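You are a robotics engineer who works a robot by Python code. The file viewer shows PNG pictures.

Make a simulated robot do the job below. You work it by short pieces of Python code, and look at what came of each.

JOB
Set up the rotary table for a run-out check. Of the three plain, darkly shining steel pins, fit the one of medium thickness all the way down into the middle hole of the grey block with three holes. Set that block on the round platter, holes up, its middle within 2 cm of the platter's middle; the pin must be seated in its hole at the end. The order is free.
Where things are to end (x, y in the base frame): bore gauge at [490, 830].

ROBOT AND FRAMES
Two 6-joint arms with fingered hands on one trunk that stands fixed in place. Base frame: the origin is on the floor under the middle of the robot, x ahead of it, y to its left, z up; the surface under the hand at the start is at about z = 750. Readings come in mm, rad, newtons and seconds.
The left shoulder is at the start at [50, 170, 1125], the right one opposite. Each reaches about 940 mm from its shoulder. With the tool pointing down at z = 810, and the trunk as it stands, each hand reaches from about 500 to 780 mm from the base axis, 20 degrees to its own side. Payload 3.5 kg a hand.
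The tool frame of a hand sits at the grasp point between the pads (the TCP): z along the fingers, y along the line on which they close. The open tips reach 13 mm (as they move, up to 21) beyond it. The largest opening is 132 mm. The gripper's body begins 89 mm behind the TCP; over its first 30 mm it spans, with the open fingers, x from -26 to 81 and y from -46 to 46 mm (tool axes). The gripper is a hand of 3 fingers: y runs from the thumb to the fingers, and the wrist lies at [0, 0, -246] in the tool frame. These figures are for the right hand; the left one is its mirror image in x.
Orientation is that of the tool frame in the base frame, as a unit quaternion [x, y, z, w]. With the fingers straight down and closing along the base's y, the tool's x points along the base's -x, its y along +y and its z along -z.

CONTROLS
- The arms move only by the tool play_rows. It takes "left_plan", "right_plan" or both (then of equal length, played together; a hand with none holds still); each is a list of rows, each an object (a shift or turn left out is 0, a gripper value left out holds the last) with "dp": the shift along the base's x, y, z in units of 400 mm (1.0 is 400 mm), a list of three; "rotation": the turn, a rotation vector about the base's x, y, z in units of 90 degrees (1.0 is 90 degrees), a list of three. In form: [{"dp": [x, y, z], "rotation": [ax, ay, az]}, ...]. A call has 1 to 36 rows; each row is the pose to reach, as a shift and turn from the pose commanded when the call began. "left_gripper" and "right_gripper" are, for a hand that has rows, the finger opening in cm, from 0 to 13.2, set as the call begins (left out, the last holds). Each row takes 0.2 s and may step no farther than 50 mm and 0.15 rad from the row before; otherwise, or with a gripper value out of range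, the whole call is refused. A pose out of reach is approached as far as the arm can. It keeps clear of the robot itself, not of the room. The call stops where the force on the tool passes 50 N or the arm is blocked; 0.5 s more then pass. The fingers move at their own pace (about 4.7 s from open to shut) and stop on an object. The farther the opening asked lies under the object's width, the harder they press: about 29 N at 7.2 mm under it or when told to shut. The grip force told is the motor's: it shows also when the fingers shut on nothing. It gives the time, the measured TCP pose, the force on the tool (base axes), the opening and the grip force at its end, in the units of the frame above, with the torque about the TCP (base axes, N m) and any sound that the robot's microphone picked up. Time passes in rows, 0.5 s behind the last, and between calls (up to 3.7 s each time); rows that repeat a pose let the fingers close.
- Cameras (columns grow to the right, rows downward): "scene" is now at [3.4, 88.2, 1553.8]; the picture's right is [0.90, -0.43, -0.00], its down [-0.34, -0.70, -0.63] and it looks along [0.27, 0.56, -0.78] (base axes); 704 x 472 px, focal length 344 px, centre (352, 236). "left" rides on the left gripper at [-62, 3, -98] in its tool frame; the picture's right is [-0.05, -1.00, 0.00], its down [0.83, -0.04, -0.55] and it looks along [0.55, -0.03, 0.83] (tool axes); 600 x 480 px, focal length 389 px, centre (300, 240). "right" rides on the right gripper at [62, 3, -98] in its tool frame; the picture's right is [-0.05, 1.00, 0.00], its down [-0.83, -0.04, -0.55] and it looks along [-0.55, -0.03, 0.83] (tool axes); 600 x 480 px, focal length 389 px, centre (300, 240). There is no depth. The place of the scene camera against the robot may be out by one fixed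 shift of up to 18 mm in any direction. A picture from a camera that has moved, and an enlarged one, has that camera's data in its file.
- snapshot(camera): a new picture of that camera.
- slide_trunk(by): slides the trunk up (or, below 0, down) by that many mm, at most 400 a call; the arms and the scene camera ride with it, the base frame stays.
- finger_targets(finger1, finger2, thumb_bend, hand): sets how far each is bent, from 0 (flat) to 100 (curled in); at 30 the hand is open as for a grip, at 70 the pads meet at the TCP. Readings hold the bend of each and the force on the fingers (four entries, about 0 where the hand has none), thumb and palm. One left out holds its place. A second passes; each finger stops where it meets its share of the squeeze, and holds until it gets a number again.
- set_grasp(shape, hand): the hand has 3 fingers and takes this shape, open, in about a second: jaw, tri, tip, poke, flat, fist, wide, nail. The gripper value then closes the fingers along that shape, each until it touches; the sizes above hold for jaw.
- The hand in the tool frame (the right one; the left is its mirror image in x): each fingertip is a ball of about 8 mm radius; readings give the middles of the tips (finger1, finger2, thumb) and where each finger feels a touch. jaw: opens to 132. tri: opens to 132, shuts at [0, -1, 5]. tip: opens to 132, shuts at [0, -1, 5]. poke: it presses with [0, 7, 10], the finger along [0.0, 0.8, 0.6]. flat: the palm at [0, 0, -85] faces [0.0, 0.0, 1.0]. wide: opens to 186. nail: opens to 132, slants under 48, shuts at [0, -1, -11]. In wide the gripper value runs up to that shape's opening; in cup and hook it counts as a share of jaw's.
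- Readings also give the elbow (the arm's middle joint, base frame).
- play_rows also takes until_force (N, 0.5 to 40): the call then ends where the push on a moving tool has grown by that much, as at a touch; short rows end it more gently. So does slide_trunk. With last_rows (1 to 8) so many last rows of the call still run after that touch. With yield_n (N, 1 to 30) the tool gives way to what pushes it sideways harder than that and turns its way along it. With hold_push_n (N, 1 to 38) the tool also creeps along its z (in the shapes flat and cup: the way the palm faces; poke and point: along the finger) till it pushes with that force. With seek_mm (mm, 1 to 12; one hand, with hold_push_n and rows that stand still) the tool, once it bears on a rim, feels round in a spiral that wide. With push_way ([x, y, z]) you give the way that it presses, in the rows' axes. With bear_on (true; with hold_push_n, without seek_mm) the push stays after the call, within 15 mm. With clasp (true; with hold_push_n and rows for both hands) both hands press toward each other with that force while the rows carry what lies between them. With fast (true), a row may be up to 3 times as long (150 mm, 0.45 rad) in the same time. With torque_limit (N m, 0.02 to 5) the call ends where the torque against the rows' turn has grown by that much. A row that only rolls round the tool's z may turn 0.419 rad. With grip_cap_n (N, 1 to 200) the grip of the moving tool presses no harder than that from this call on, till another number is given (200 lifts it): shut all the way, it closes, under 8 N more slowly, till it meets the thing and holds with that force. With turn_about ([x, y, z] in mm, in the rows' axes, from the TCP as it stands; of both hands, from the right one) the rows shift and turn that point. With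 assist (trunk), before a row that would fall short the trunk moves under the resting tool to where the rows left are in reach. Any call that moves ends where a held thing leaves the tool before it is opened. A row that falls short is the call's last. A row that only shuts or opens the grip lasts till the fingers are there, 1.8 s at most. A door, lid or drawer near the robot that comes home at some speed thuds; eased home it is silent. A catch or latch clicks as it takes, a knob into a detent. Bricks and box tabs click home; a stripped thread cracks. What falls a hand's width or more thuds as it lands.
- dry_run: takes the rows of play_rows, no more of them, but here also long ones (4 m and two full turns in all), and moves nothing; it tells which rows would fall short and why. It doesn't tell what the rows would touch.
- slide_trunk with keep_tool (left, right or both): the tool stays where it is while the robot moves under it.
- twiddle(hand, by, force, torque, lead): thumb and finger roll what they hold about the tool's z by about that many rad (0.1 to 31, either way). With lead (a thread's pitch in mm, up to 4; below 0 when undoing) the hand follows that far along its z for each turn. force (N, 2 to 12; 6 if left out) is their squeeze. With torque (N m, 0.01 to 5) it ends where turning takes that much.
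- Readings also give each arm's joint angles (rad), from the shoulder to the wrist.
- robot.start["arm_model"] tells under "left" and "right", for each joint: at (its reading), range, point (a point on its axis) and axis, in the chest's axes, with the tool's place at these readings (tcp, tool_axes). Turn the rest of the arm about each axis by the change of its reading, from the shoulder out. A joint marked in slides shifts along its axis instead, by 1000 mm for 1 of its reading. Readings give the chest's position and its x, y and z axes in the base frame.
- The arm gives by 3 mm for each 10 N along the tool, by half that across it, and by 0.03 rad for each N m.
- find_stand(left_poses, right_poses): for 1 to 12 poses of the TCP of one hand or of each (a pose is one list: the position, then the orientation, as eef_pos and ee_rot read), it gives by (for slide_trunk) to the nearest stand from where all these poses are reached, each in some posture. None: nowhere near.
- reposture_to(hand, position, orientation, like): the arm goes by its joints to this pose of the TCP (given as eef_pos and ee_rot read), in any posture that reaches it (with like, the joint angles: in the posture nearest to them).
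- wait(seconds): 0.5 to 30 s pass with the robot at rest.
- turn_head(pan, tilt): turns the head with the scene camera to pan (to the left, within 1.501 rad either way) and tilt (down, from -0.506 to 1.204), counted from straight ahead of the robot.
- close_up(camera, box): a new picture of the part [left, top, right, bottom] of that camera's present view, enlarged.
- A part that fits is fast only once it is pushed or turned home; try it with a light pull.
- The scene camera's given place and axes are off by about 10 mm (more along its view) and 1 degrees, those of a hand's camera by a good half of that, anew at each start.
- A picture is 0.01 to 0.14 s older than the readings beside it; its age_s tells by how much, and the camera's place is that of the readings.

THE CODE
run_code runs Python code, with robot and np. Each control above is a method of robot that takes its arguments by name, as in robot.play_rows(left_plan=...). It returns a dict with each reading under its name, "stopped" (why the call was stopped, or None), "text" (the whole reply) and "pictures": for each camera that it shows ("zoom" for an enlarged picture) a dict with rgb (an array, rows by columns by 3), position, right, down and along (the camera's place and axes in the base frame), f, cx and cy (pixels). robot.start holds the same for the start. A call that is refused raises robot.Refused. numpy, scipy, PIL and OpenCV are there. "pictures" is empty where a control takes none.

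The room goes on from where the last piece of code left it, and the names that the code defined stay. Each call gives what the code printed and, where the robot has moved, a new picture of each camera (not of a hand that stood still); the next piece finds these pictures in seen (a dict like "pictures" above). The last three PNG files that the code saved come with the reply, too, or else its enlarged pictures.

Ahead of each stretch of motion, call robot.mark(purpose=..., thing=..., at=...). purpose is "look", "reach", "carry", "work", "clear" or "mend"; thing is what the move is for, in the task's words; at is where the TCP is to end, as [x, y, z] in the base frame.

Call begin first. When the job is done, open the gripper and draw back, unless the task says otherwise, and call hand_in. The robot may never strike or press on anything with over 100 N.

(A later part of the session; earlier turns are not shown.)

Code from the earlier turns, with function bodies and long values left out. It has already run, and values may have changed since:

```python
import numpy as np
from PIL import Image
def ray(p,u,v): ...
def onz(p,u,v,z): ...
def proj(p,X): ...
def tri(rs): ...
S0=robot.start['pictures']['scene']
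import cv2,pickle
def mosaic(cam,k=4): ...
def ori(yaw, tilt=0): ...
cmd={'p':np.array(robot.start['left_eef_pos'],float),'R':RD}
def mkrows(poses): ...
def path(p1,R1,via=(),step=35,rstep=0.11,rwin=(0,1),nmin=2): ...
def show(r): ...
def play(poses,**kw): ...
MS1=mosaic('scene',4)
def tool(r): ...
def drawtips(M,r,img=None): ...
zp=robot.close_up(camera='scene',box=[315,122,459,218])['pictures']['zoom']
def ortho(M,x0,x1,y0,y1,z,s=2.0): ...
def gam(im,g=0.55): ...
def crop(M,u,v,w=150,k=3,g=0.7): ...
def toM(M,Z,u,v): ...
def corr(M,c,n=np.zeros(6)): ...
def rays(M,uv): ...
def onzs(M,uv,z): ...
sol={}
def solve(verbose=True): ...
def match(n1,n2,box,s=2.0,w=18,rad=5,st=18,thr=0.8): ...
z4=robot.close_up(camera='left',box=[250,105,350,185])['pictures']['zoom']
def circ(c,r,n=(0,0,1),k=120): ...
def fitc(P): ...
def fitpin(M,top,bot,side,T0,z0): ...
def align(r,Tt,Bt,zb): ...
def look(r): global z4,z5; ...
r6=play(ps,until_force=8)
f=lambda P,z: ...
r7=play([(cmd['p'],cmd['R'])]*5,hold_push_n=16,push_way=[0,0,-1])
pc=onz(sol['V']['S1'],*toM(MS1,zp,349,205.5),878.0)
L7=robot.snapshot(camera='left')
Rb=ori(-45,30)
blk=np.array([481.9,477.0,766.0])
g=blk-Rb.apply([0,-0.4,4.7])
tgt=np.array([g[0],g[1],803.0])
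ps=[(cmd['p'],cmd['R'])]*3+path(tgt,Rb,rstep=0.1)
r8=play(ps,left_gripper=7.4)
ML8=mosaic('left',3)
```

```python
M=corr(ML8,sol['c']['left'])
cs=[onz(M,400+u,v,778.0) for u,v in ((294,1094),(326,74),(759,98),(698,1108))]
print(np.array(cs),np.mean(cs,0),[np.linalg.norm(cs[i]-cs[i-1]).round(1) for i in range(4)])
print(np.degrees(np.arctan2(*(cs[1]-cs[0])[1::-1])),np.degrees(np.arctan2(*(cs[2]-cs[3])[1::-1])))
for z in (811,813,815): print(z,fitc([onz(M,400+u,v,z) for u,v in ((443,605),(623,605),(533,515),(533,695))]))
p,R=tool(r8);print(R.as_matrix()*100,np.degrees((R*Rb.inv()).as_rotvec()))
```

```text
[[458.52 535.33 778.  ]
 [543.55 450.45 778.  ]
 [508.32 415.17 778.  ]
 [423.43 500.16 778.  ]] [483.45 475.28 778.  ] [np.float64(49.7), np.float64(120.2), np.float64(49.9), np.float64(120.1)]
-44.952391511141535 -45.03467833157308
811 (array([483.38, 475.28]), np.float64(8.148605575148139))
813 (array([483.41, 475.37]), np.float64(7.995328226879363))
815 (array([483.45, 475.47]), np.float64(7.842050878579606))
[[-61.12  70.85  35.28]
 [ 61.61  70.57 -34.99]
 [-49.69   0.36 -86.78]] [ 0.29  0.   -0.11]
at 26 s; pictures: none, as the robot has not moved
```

```python
cmd['p']=np.array(r8['left_eef_pos'],float)
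blk=np.array([482.8,475.9,766.0])
g=blk-Rb.apply([0,-0.4,4.7]);print(g)
robot.mark(purpose='reach',thing='grey block with three holes',at=list(map(float,g)))
r9=play(path(g,Rb,step=9),left_gripper=6.2)
assert r9['stopped'] is None and np.linalg.norm(r9['left_contact_force'])<4
r10=play([(g,Rb)]*6,left_gripper=0.0,grip_cap_n=200)
print(r10.get('left_touch'),r10.get('left_mean force'))
```

```text
[481.42 477.84 770.07]
t 26.8 stopped None
  eef_pos [482.6, 476.7, 770.1]
  ee_rot [0.37, 0.893, -0.096, 0.238]
  contact_force [0.8, 0.3, 1.7]
  ft_torque [0.0, -0.06, 0.0]
  width 62.1
  grip_force 0.0
  bend [51.0, 51.0, 51.0]
  finger forces [0.0, 1.6, 0.0, 0.0, 0.0, 0.0]
  fingertips [[-12.3, 38.6, 5.5], [12.1, 39.0, 5.1], [-0.5, -39.5, 4.1]]
  joint angles [0.85, 1.311, 0.0, 0.12, 0.531, -1.374, -0.19]
  chest [1.2, 0.2, 1124.5]
t 29.4 stopped None
  eef_pos [483.0, 478.1, 770.5]
  ee_rot [0.37, 0.892, -0.099, 0.238]
  contact_force [0.0, 0.3, 0.4]
  ft_torque [0.13, -0.1, 0.04]
  width 44.8
  grip_force 29.2
  bend [57.0, 57.0, 56.0]
  finger forces [13.2, 15.6, 0.1, 0.1, 27.4, 0.0]
  fingertips [[-12.5, 28.4, 5.4], [11.9, 28.8, 5.6], [0.7, -31.9, 4.1]]
  joint angles [0.85, 1.311, 0.0, 0.122, 0.532, -1.377, -0.188]
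  chest [1.2, 0.2, 1124.4]
[[-11.9, 24.3, 5.0], [12.4, 25.0, 6.4], [-0.2, -26.5, 4.1]] [0.18, 0.04, 1.64]
at 29 s; pictures: scene, left
```

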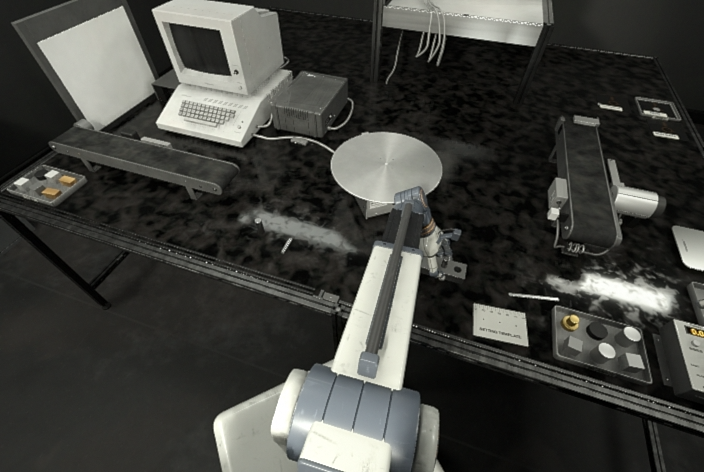

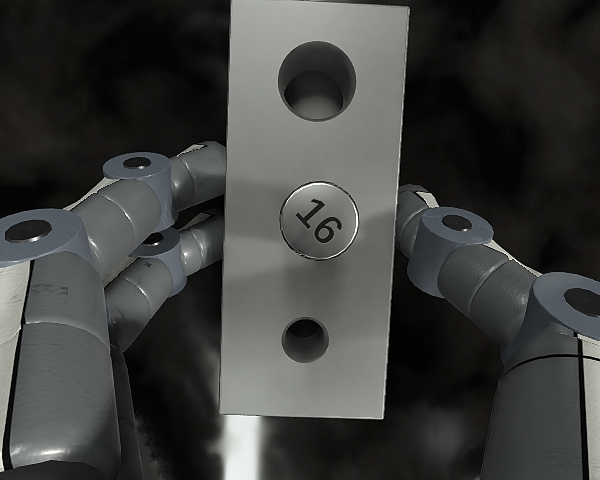

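```python
L10=seen['left']
tgt=cmd['p']+[0,0,35]
robot.mark(purpose='carry',thing='grey block with three holes',at=[float(pc[0]),float(pc[1]),898.0])
r11=play(path(tgt,Rb,step=10))
```

```text
t 31.0 stopped None
  eef_pos [483.8, 479.6, 804.5]
  ee_rot [0.369, 0.893, -0.101, 0.238]
  contact_force [-0.3, -0.1, -12.5]
  ft_torque [-0.01, -0.07, 0.0]
  width 44.9
  grip_force 29.0
  bend [57.0, 57.0, 56.0]
  finger forces [13.7, 12.9, 0.0, 0.0, 26.5, 0.0]
  fingertips [[-12.5, 28.4, 5.4], [11.9, 28.8, 5.6], [0.1, -30.3, 3.5]]
  joint angles [0.852, 1.374, 0.0, 0.117, 0.527, -1.436, -0.155]
  chest [1.3, 1.5, 1123.4]
at 31 s; pictures: scene, left
```

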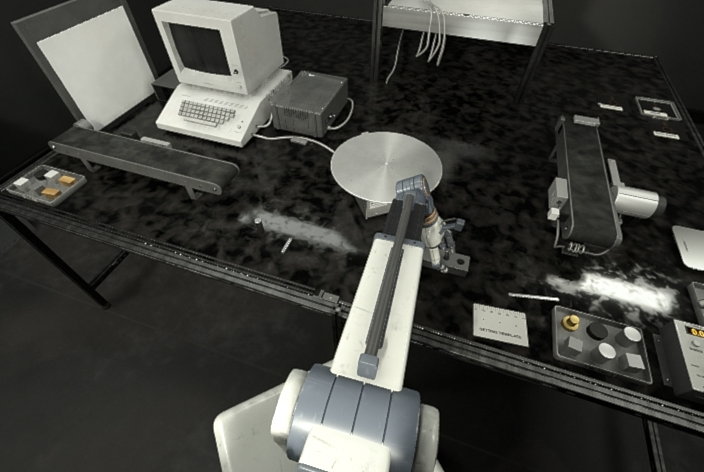

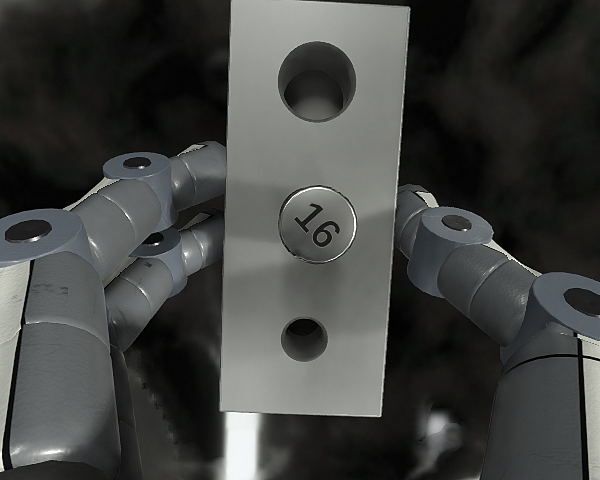

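```python
cmd['p']=np.array(r11['left_eef_pos'],float)
Rp=ori(45,30)
place=np.array([pc[0],pc[1],894.0])-Rp.apply([0,-1,4.7]);print(place)
tgt=place+[0,0,22]
p0=cmd['p']
ps=path(tgt,Rp,via=[p0+[0,0,130],[490,500,975],[490,720,955],tgt+[-3,-8,25]],step=32,rstep=0.09,rwin=(0.05,0.9))
for q,R in ps:
    cor=[q+(R*Rb.inv()).apply(np.array(c)-[483.4,475.3,778]) for c in cs]
    print(q,round(min(np.linalg.norm(c[:2]-pc[:2]) for c in cor)-175),round(q[2]-22-878),np.linalg.norm(q+R.apply([0,0,-246])-[49,171,1124]).round())
d=robot.dry_run(left_plan=mkrows(ps));print(d['text'])
ok=all(max(np.linalg.norm(q[:2]-pc[:2])-175-66,q[2]-22-878)>18 for q,R in ps)
assert ok and 'every row is in reach' in d['text']
robot.mark(purpose='carry',thing='grey block with three holes',at=list(map(float,place)))
r12=play(ps)
zs=robot.close_up(camera='scene',box=[315,112,459,208])
```

```text
[487.36 829.97 898.07]
[483.8  479.6  806.48] 118 -94 537.0
[483.81 479.63 812.14] 118 -88 536.0
[483.84 479.77 820.97] 118 -79 533.0
[483.92 480.19 832.34] 119 -68 528.0
[484.06 481.14 845.53] 119 -54 523.0
[484.28 483.01 859.84] 119 -40 518.0
[484.59 486.3  874.54] 118 -25 512.0
[484.98 491.54 888.98] 115 -11 508.0
[485.44 499.28 902.6 ] 111 3 505.0
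[485.93 510.   914.93] 104 15 505.0
[486.43 524.03 925.63] 94 26 507.0
[486.9 541.5 934.5] 82 34 512.0
[487.31 562.27 941.43] 67 41 519.0
[487.62 585.97 946.46] 50 46 529.0
[487.82 611.95 949.7 ] 26 50 541.0
[487.9  639.39 951.33] -6 51 555.0
[487.86 667.34 951.59] -38 52 571.0
[487.72 694.81 950.72] -68 51 586.0
[487.52 720.85 948.97] -96 49 602.0
[487.27 744.66 946.58] -119 47 616.0
[487.02 765.62 943.75] -135 44 629.0
[486.8  783.36 940.65] -141 41 640.0
[486.65 797.73 937.42] -137 37 649.0
[486.57 808.84 934.19] -130 34 656.0
[486.59 816.98 931.05] -124 31 662.0
[486.69 822.58 928.12] -119 28 666.0
[486.84 826.17 925.48] -115 25 668.0
[487.02 828.27 923.26] -113 23 670.0
[487.19 829.36 921.54] -113 22 671.0
[487.31 829.84 920.45] -113 20 671.0
[487.36 829.97 920.07] -112 20 671.0
every row is in reach
left fingertips at the last pose, as now bent (base frame): [[476.0, 858.0, 922.0], [461.0, 844.0, 910.0], [510.0, 808.0, 917.0]]
t 37.9 stopped None
  eef_pos [486.2, 827.8, 920.9]
  ee_rot [-0.368, 0.893, 0.097, 0.239]
  contact_force [0.4, 0.2, -12.8]
  ft_torque [0.01, -0.03, 0.04]
  width 44.9
  grip_force 29.0
  bend [57.0, 57.0, 56.0]
  finger forces [13.4, 12.8, 0.1, 0.0, 26.2, 0.1]
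  fingertips [[-12.5, 28.4, 5.4], [11.9, 28.8, 5.6], [-0.3, -31.3, 4.6]]
  joint angles [1.023, 1.59, 0.0, 0.248, 0.136, -1.084, 1.299]
  chest [2.3, 2.9, 1124.2]
at 38 s; pictures: scene, left, 207_zoom.png
```

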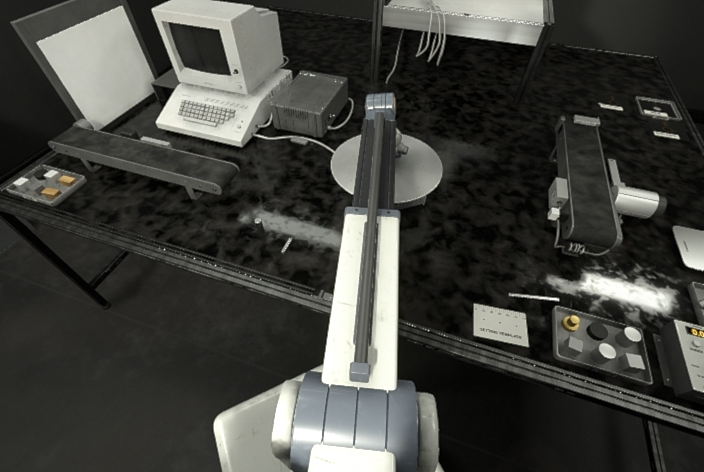

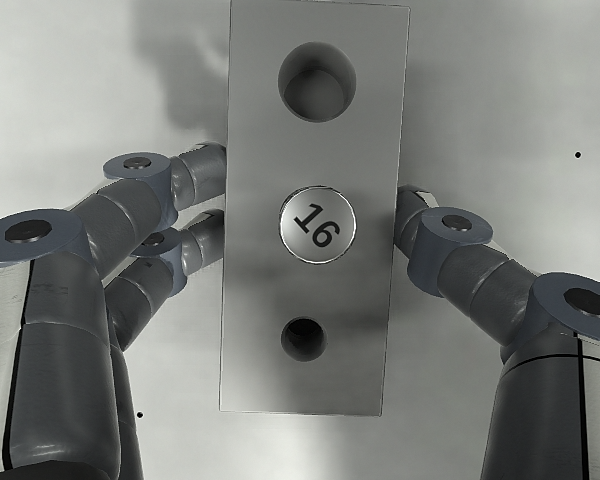

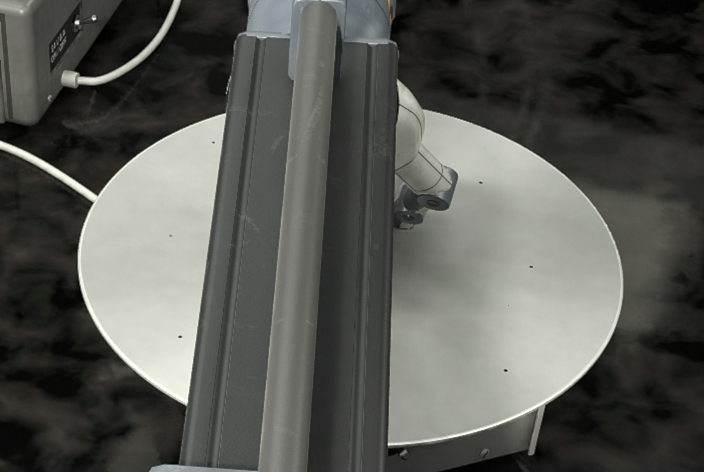

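```python
M=corr(seen['left'],sol['c']['left']);VS=sol['V']['S1']
for uh,us in (((578,155),(531,218.5)),((140,415),(207,271))):
    print(tri([ray(M,*uh),ray(VS,*toM(MS1,zp,*us))]),onz(M,*uh,878),onz(VS,*toM(MS1,zp,*us),878))
ztop=r12['left_eef_pos'][2]+7
cs2=[onz(M,u,v,ztop) for u,v in ((219.5,410.5),(231,-3),(410,6),(382,416))]
print(np.mean(cs2,0),[np.linalg.norm(cs2[i]-cs2[i-1]).round(1) for i in range(4)],pc)
```

```text
(array([588.28, 768.28, 879.21]), [np.float64(0.33649914973983547), np.float64(0.3364991497397644)]) [589.45 767.68 878.  ] [588.87 769.33 878.  ]
(array([377.01, 811.29, 879.63]), [np.float64(0.5600682102952457), np.float64(0.5600682102952798)]) [375.44 811.43 878.  ] [378.16 812.43 878.  ]
[487.19 827.59 927.9 ] [np.float64(49.8), np.float64(120.3), np.float64(50.5), np.float64(121.0)] [489.73 830.93 878.  ]
at 38 s; pictures: none, as the robot has not moved
```

```python
b0=cmd['p'].copy()
ds=[2,6,10,13.5,16,18,19.5,21,22,23,24,25,26,27,28,29,30,31,32]
ps=[(b0+np.array([2.2,2.8,0])*min(1,d/13.5)+[0,0,-d],Rp) for d in ds]
robot.mark(purpose='carry',thing='grey block with three holes',at=[488.4,830.6,899.0])
r13=play(ps,until_force=12)
print([l for l in r13['text'].split('\n') if not l.startswith(('left_','right_'))])
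```

```text
t 41.6 stopped stopped in row 16 (left hand): the force on the tool changed by as much as was asked; the commanded pose now lies on the row's line, as far along as the tool got
  eef_pos [489.1, 831.2, 899.3]
  ee_rot [-0.369, 0.893, 0.098, 0.237]
  contact_force [-0.3, -0.1, -7.3]
  ft_torque [0.05, 0.03, -0.01]
  width 44.9
  grip_force 29.1
  bend [57.0, 57.0, 56.0]
  finger forces [13.4, 13.5, 0.1, 0.1, 26.5, 0.0]
  fingertips [[-12.5, 28.4, 5.4], [11.9, 28.8, 5.6], [-0.3, -31.3, 4.6]]
  joint angles [1.023, 1.557, 0.0, 0.251, 0.136, -1.051, 1.293]
  chest [2.0, 2.5, 1124.1]
['time_s: 41.6', "left joints allow a turn about the tool's z of: [4.189, -1.571]", 'trunk travel left (down, up): [-610.0, 100.0]', 'chest position: [2.0, 2.5, 1124.1]', 'chest axes: [[1.0, 0.0, -0.0013], [0.0, 1.0, -0.0016], [0.0013, 0.0016, 1.0]]', 'head pan, tilt: [1.121, 0.892]', "stopped in row 16 (left hand): the force on the tool changed by as much as was asked; the commanded pose now lies on the row's line, as far along as the tool got"]
at 42 s; pictures: scene, left
```

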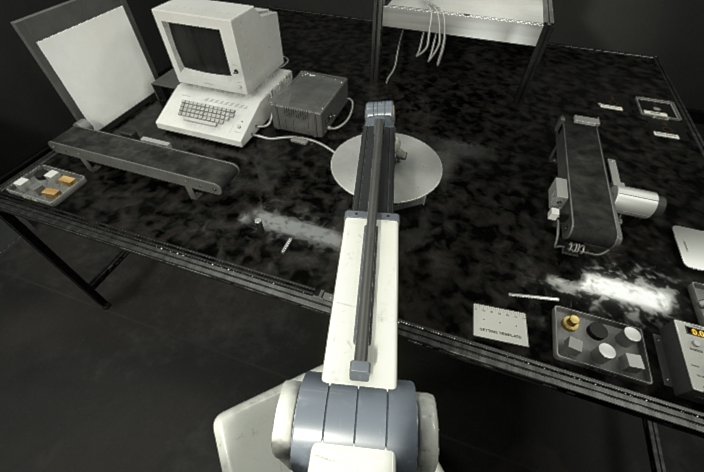

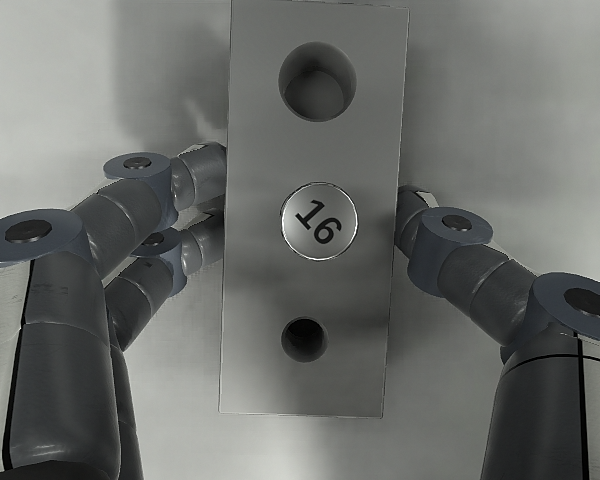

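```python
cmd['p']=np.array(r13['left_eef_pos'],float);cmd['R']=Rp
p0=cmd['p'].copy()
tgt=p0+[-62,-62,170]
ps=[(p0,Rp)]*5+path(tgt,Rp,via=[p0+[-8,-8,60]],step=32)
d=robot.dry_run(left_plan=mkrows(ps));print(d['text'])
assert 'every row is in reach' in d['text']
robot.mark(purpose='clear',thing='grey block with three holes',at=list(map(float,tgt)))
r14=play(ps,left_gripper=8.5)
print([l for l in r14['text'].split('\n') if not l.startswith(('left_','right_'))])
z7=robot.close_up(camera='left',box=[180,0,430,200])['pictures']['zoom']
Image.fromarray(cv2.resize(z7['rgb'],None,fx=2,fy=2,interpolation=cv2.INTER_CUBIC)).save('a.png')
```

```text
every row is in reach
left fingertips at the last pose, as now bent (base frame): [[416.0, 799.0, 1068.0], [401.0, 784.0, 1056.0], [451.0, 748.0, 1063.0]]
t 47.9 stopped None
  eef_pos [426.0, 769.5, 1065.7]
  ee_rot [-0.368, 0.894, 0.097, 0.238]
  contact_force [0.0, 1.1, -0.7]
  ft_torque [-0.01, 0.0, -0.04]
  width 83.2
  grip_force 0.1
  bend [44.0, 44.0, 45.0]
  finger forces [0.0, 0.0, 0.1, 0.1, 0.0, 0.0]
  fingertips [[-11.8, 50.1, 4.8], [12.3, 49.3, 4.2], [0.7, -51.6, 3.8]]
  joint angles [1.059, 1.831, 0.0, 0.188, 0.143, -1.328, 1.295]
  chest [1.7, -0.1, 1123.4]
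['time_s: 47.9', "left joints allow a turn about the tool's z of: [4.189, -1.571]", 'trunk travel left (down, up): [-610.0, 100.0]', 'chest position: [1.7, -0.1, 1123.4]', 'chest axes: [[1.0, 0.0, -0.0008], [0.0, 1.0, -0.0009], [0.0008, 0.0009, 1.0]]', 'head pan, tilt: [1.121, 0.892]']
at 48 s; pictures: scene, left, a.png
```

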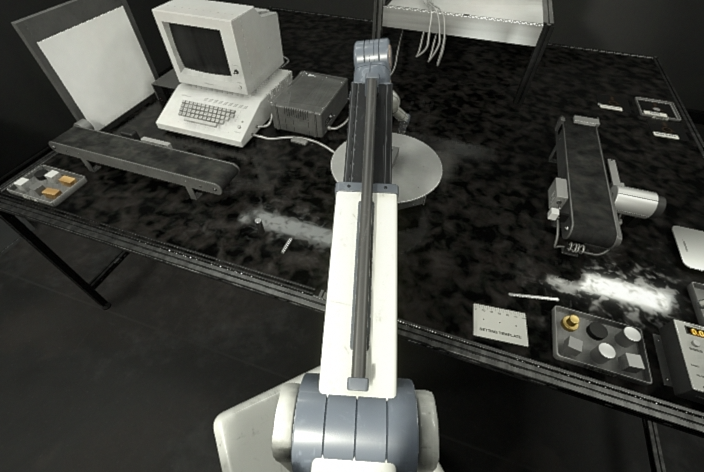

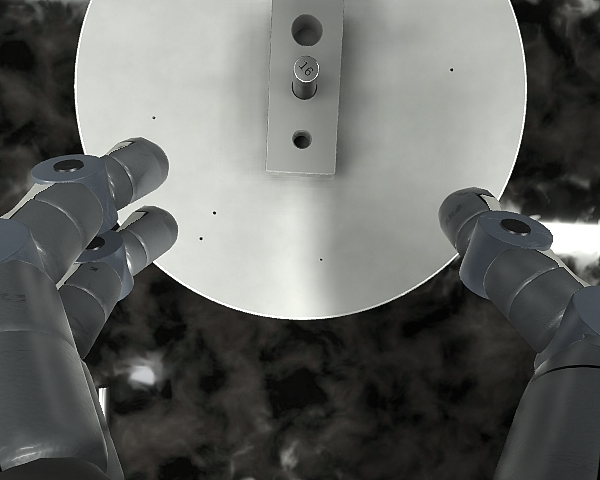

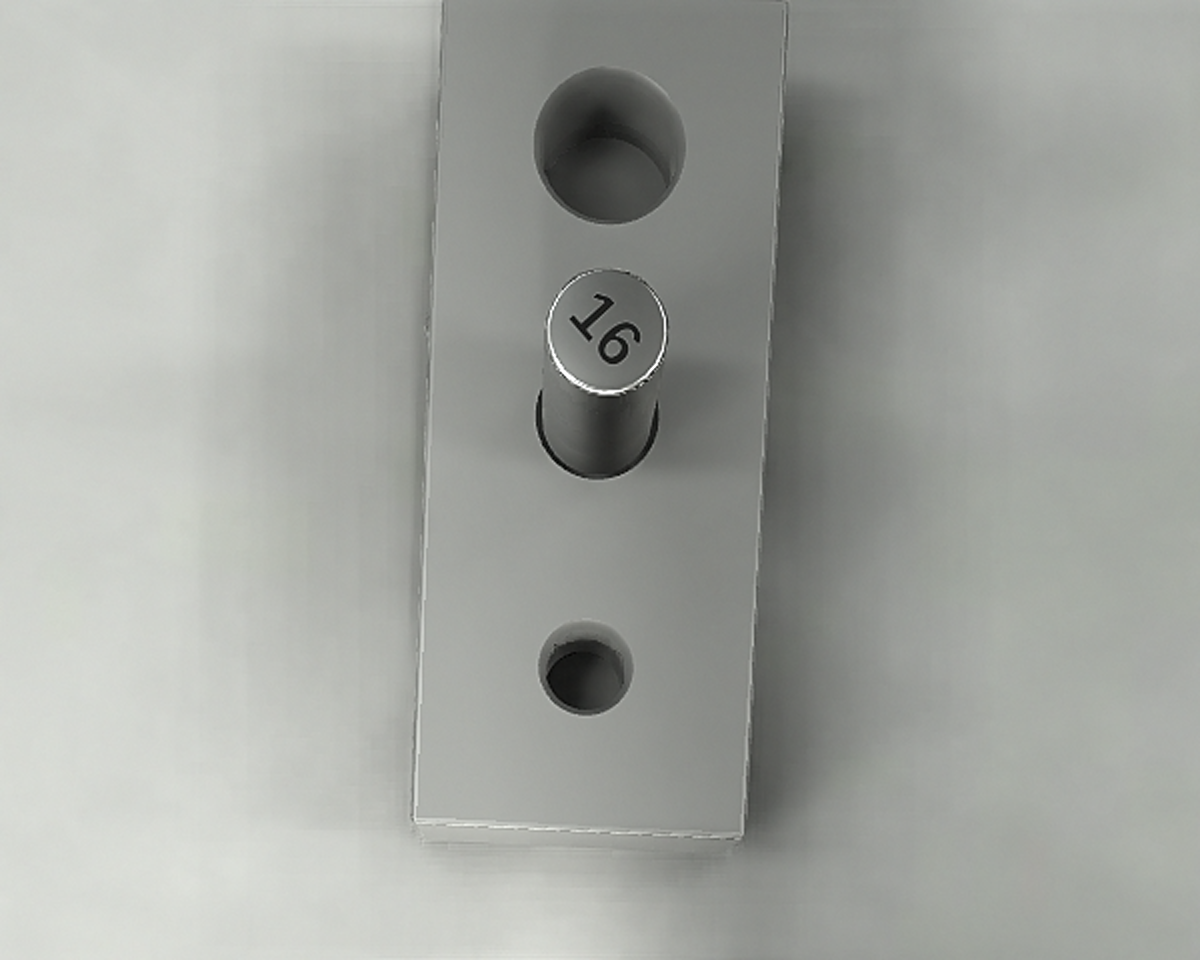

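```python
M=corr(seen['left'],sol['c']['left']);Z=corr(z7,sol['c']['left'])
c,rad=fitc([onz(M,u,v,878.5) for u,v in ((75,85),(527,90),(302,320),(90,0),(511,0))])
h,hr=fitc([onz(Z,u/2,v/2,906.5) for u,v in ((535,415),(659,415),(598,480))])
print('platter',c,rad,'block',h,hr,'off',np.linalg.norm(h-c))
print('pin top',tri([ray(Z,607/2,332/2),(np.r_[h,900.],np.array([0,0,1.]))]))
Image.fromarray(np.vstack([S0['rgb'],seen['scene']['rgb']])).save('a.png')
zq=robot.close_up(camera='scene',box=[230,190,340,270])['pictures']['zoom']
Image.fromarray(zq['rgb']).save('b.png')
```

```text
platter [489.32 830.94] 174.8958361660515 block [488.47 831.39] 9.060835039088223 off 0.9648565339363228
pin top (array([488.48, 831.38, 940.93]), [np.float64(0.012394317638144735), np.float64(0.012394317638307556)])
at 48 s; pictures: a.png, b.png
```

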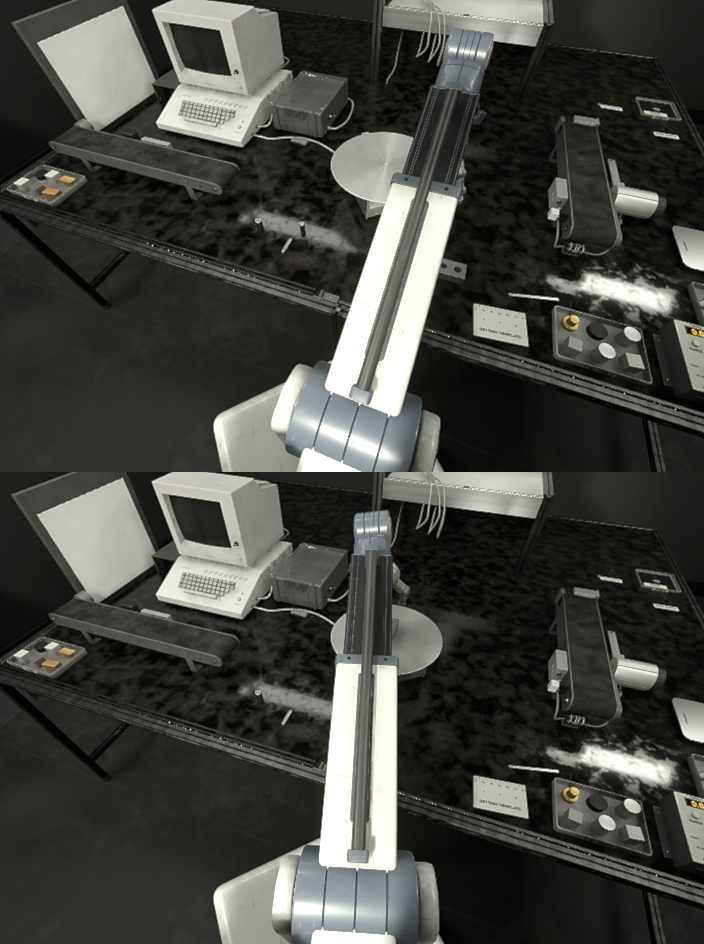

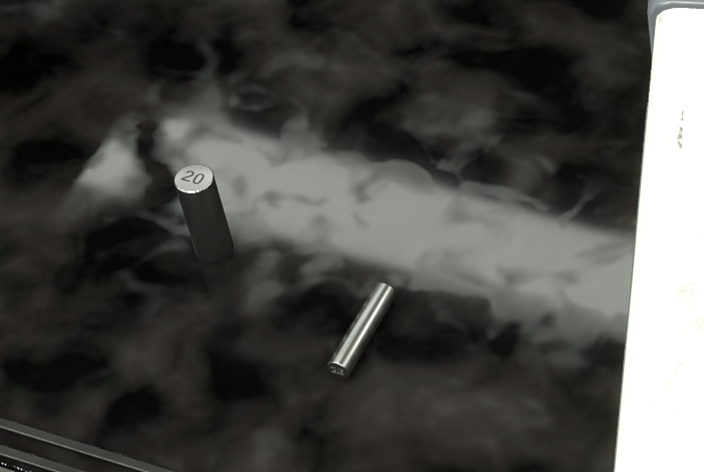

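Request:
hand_in()

```text
Handed in.
```

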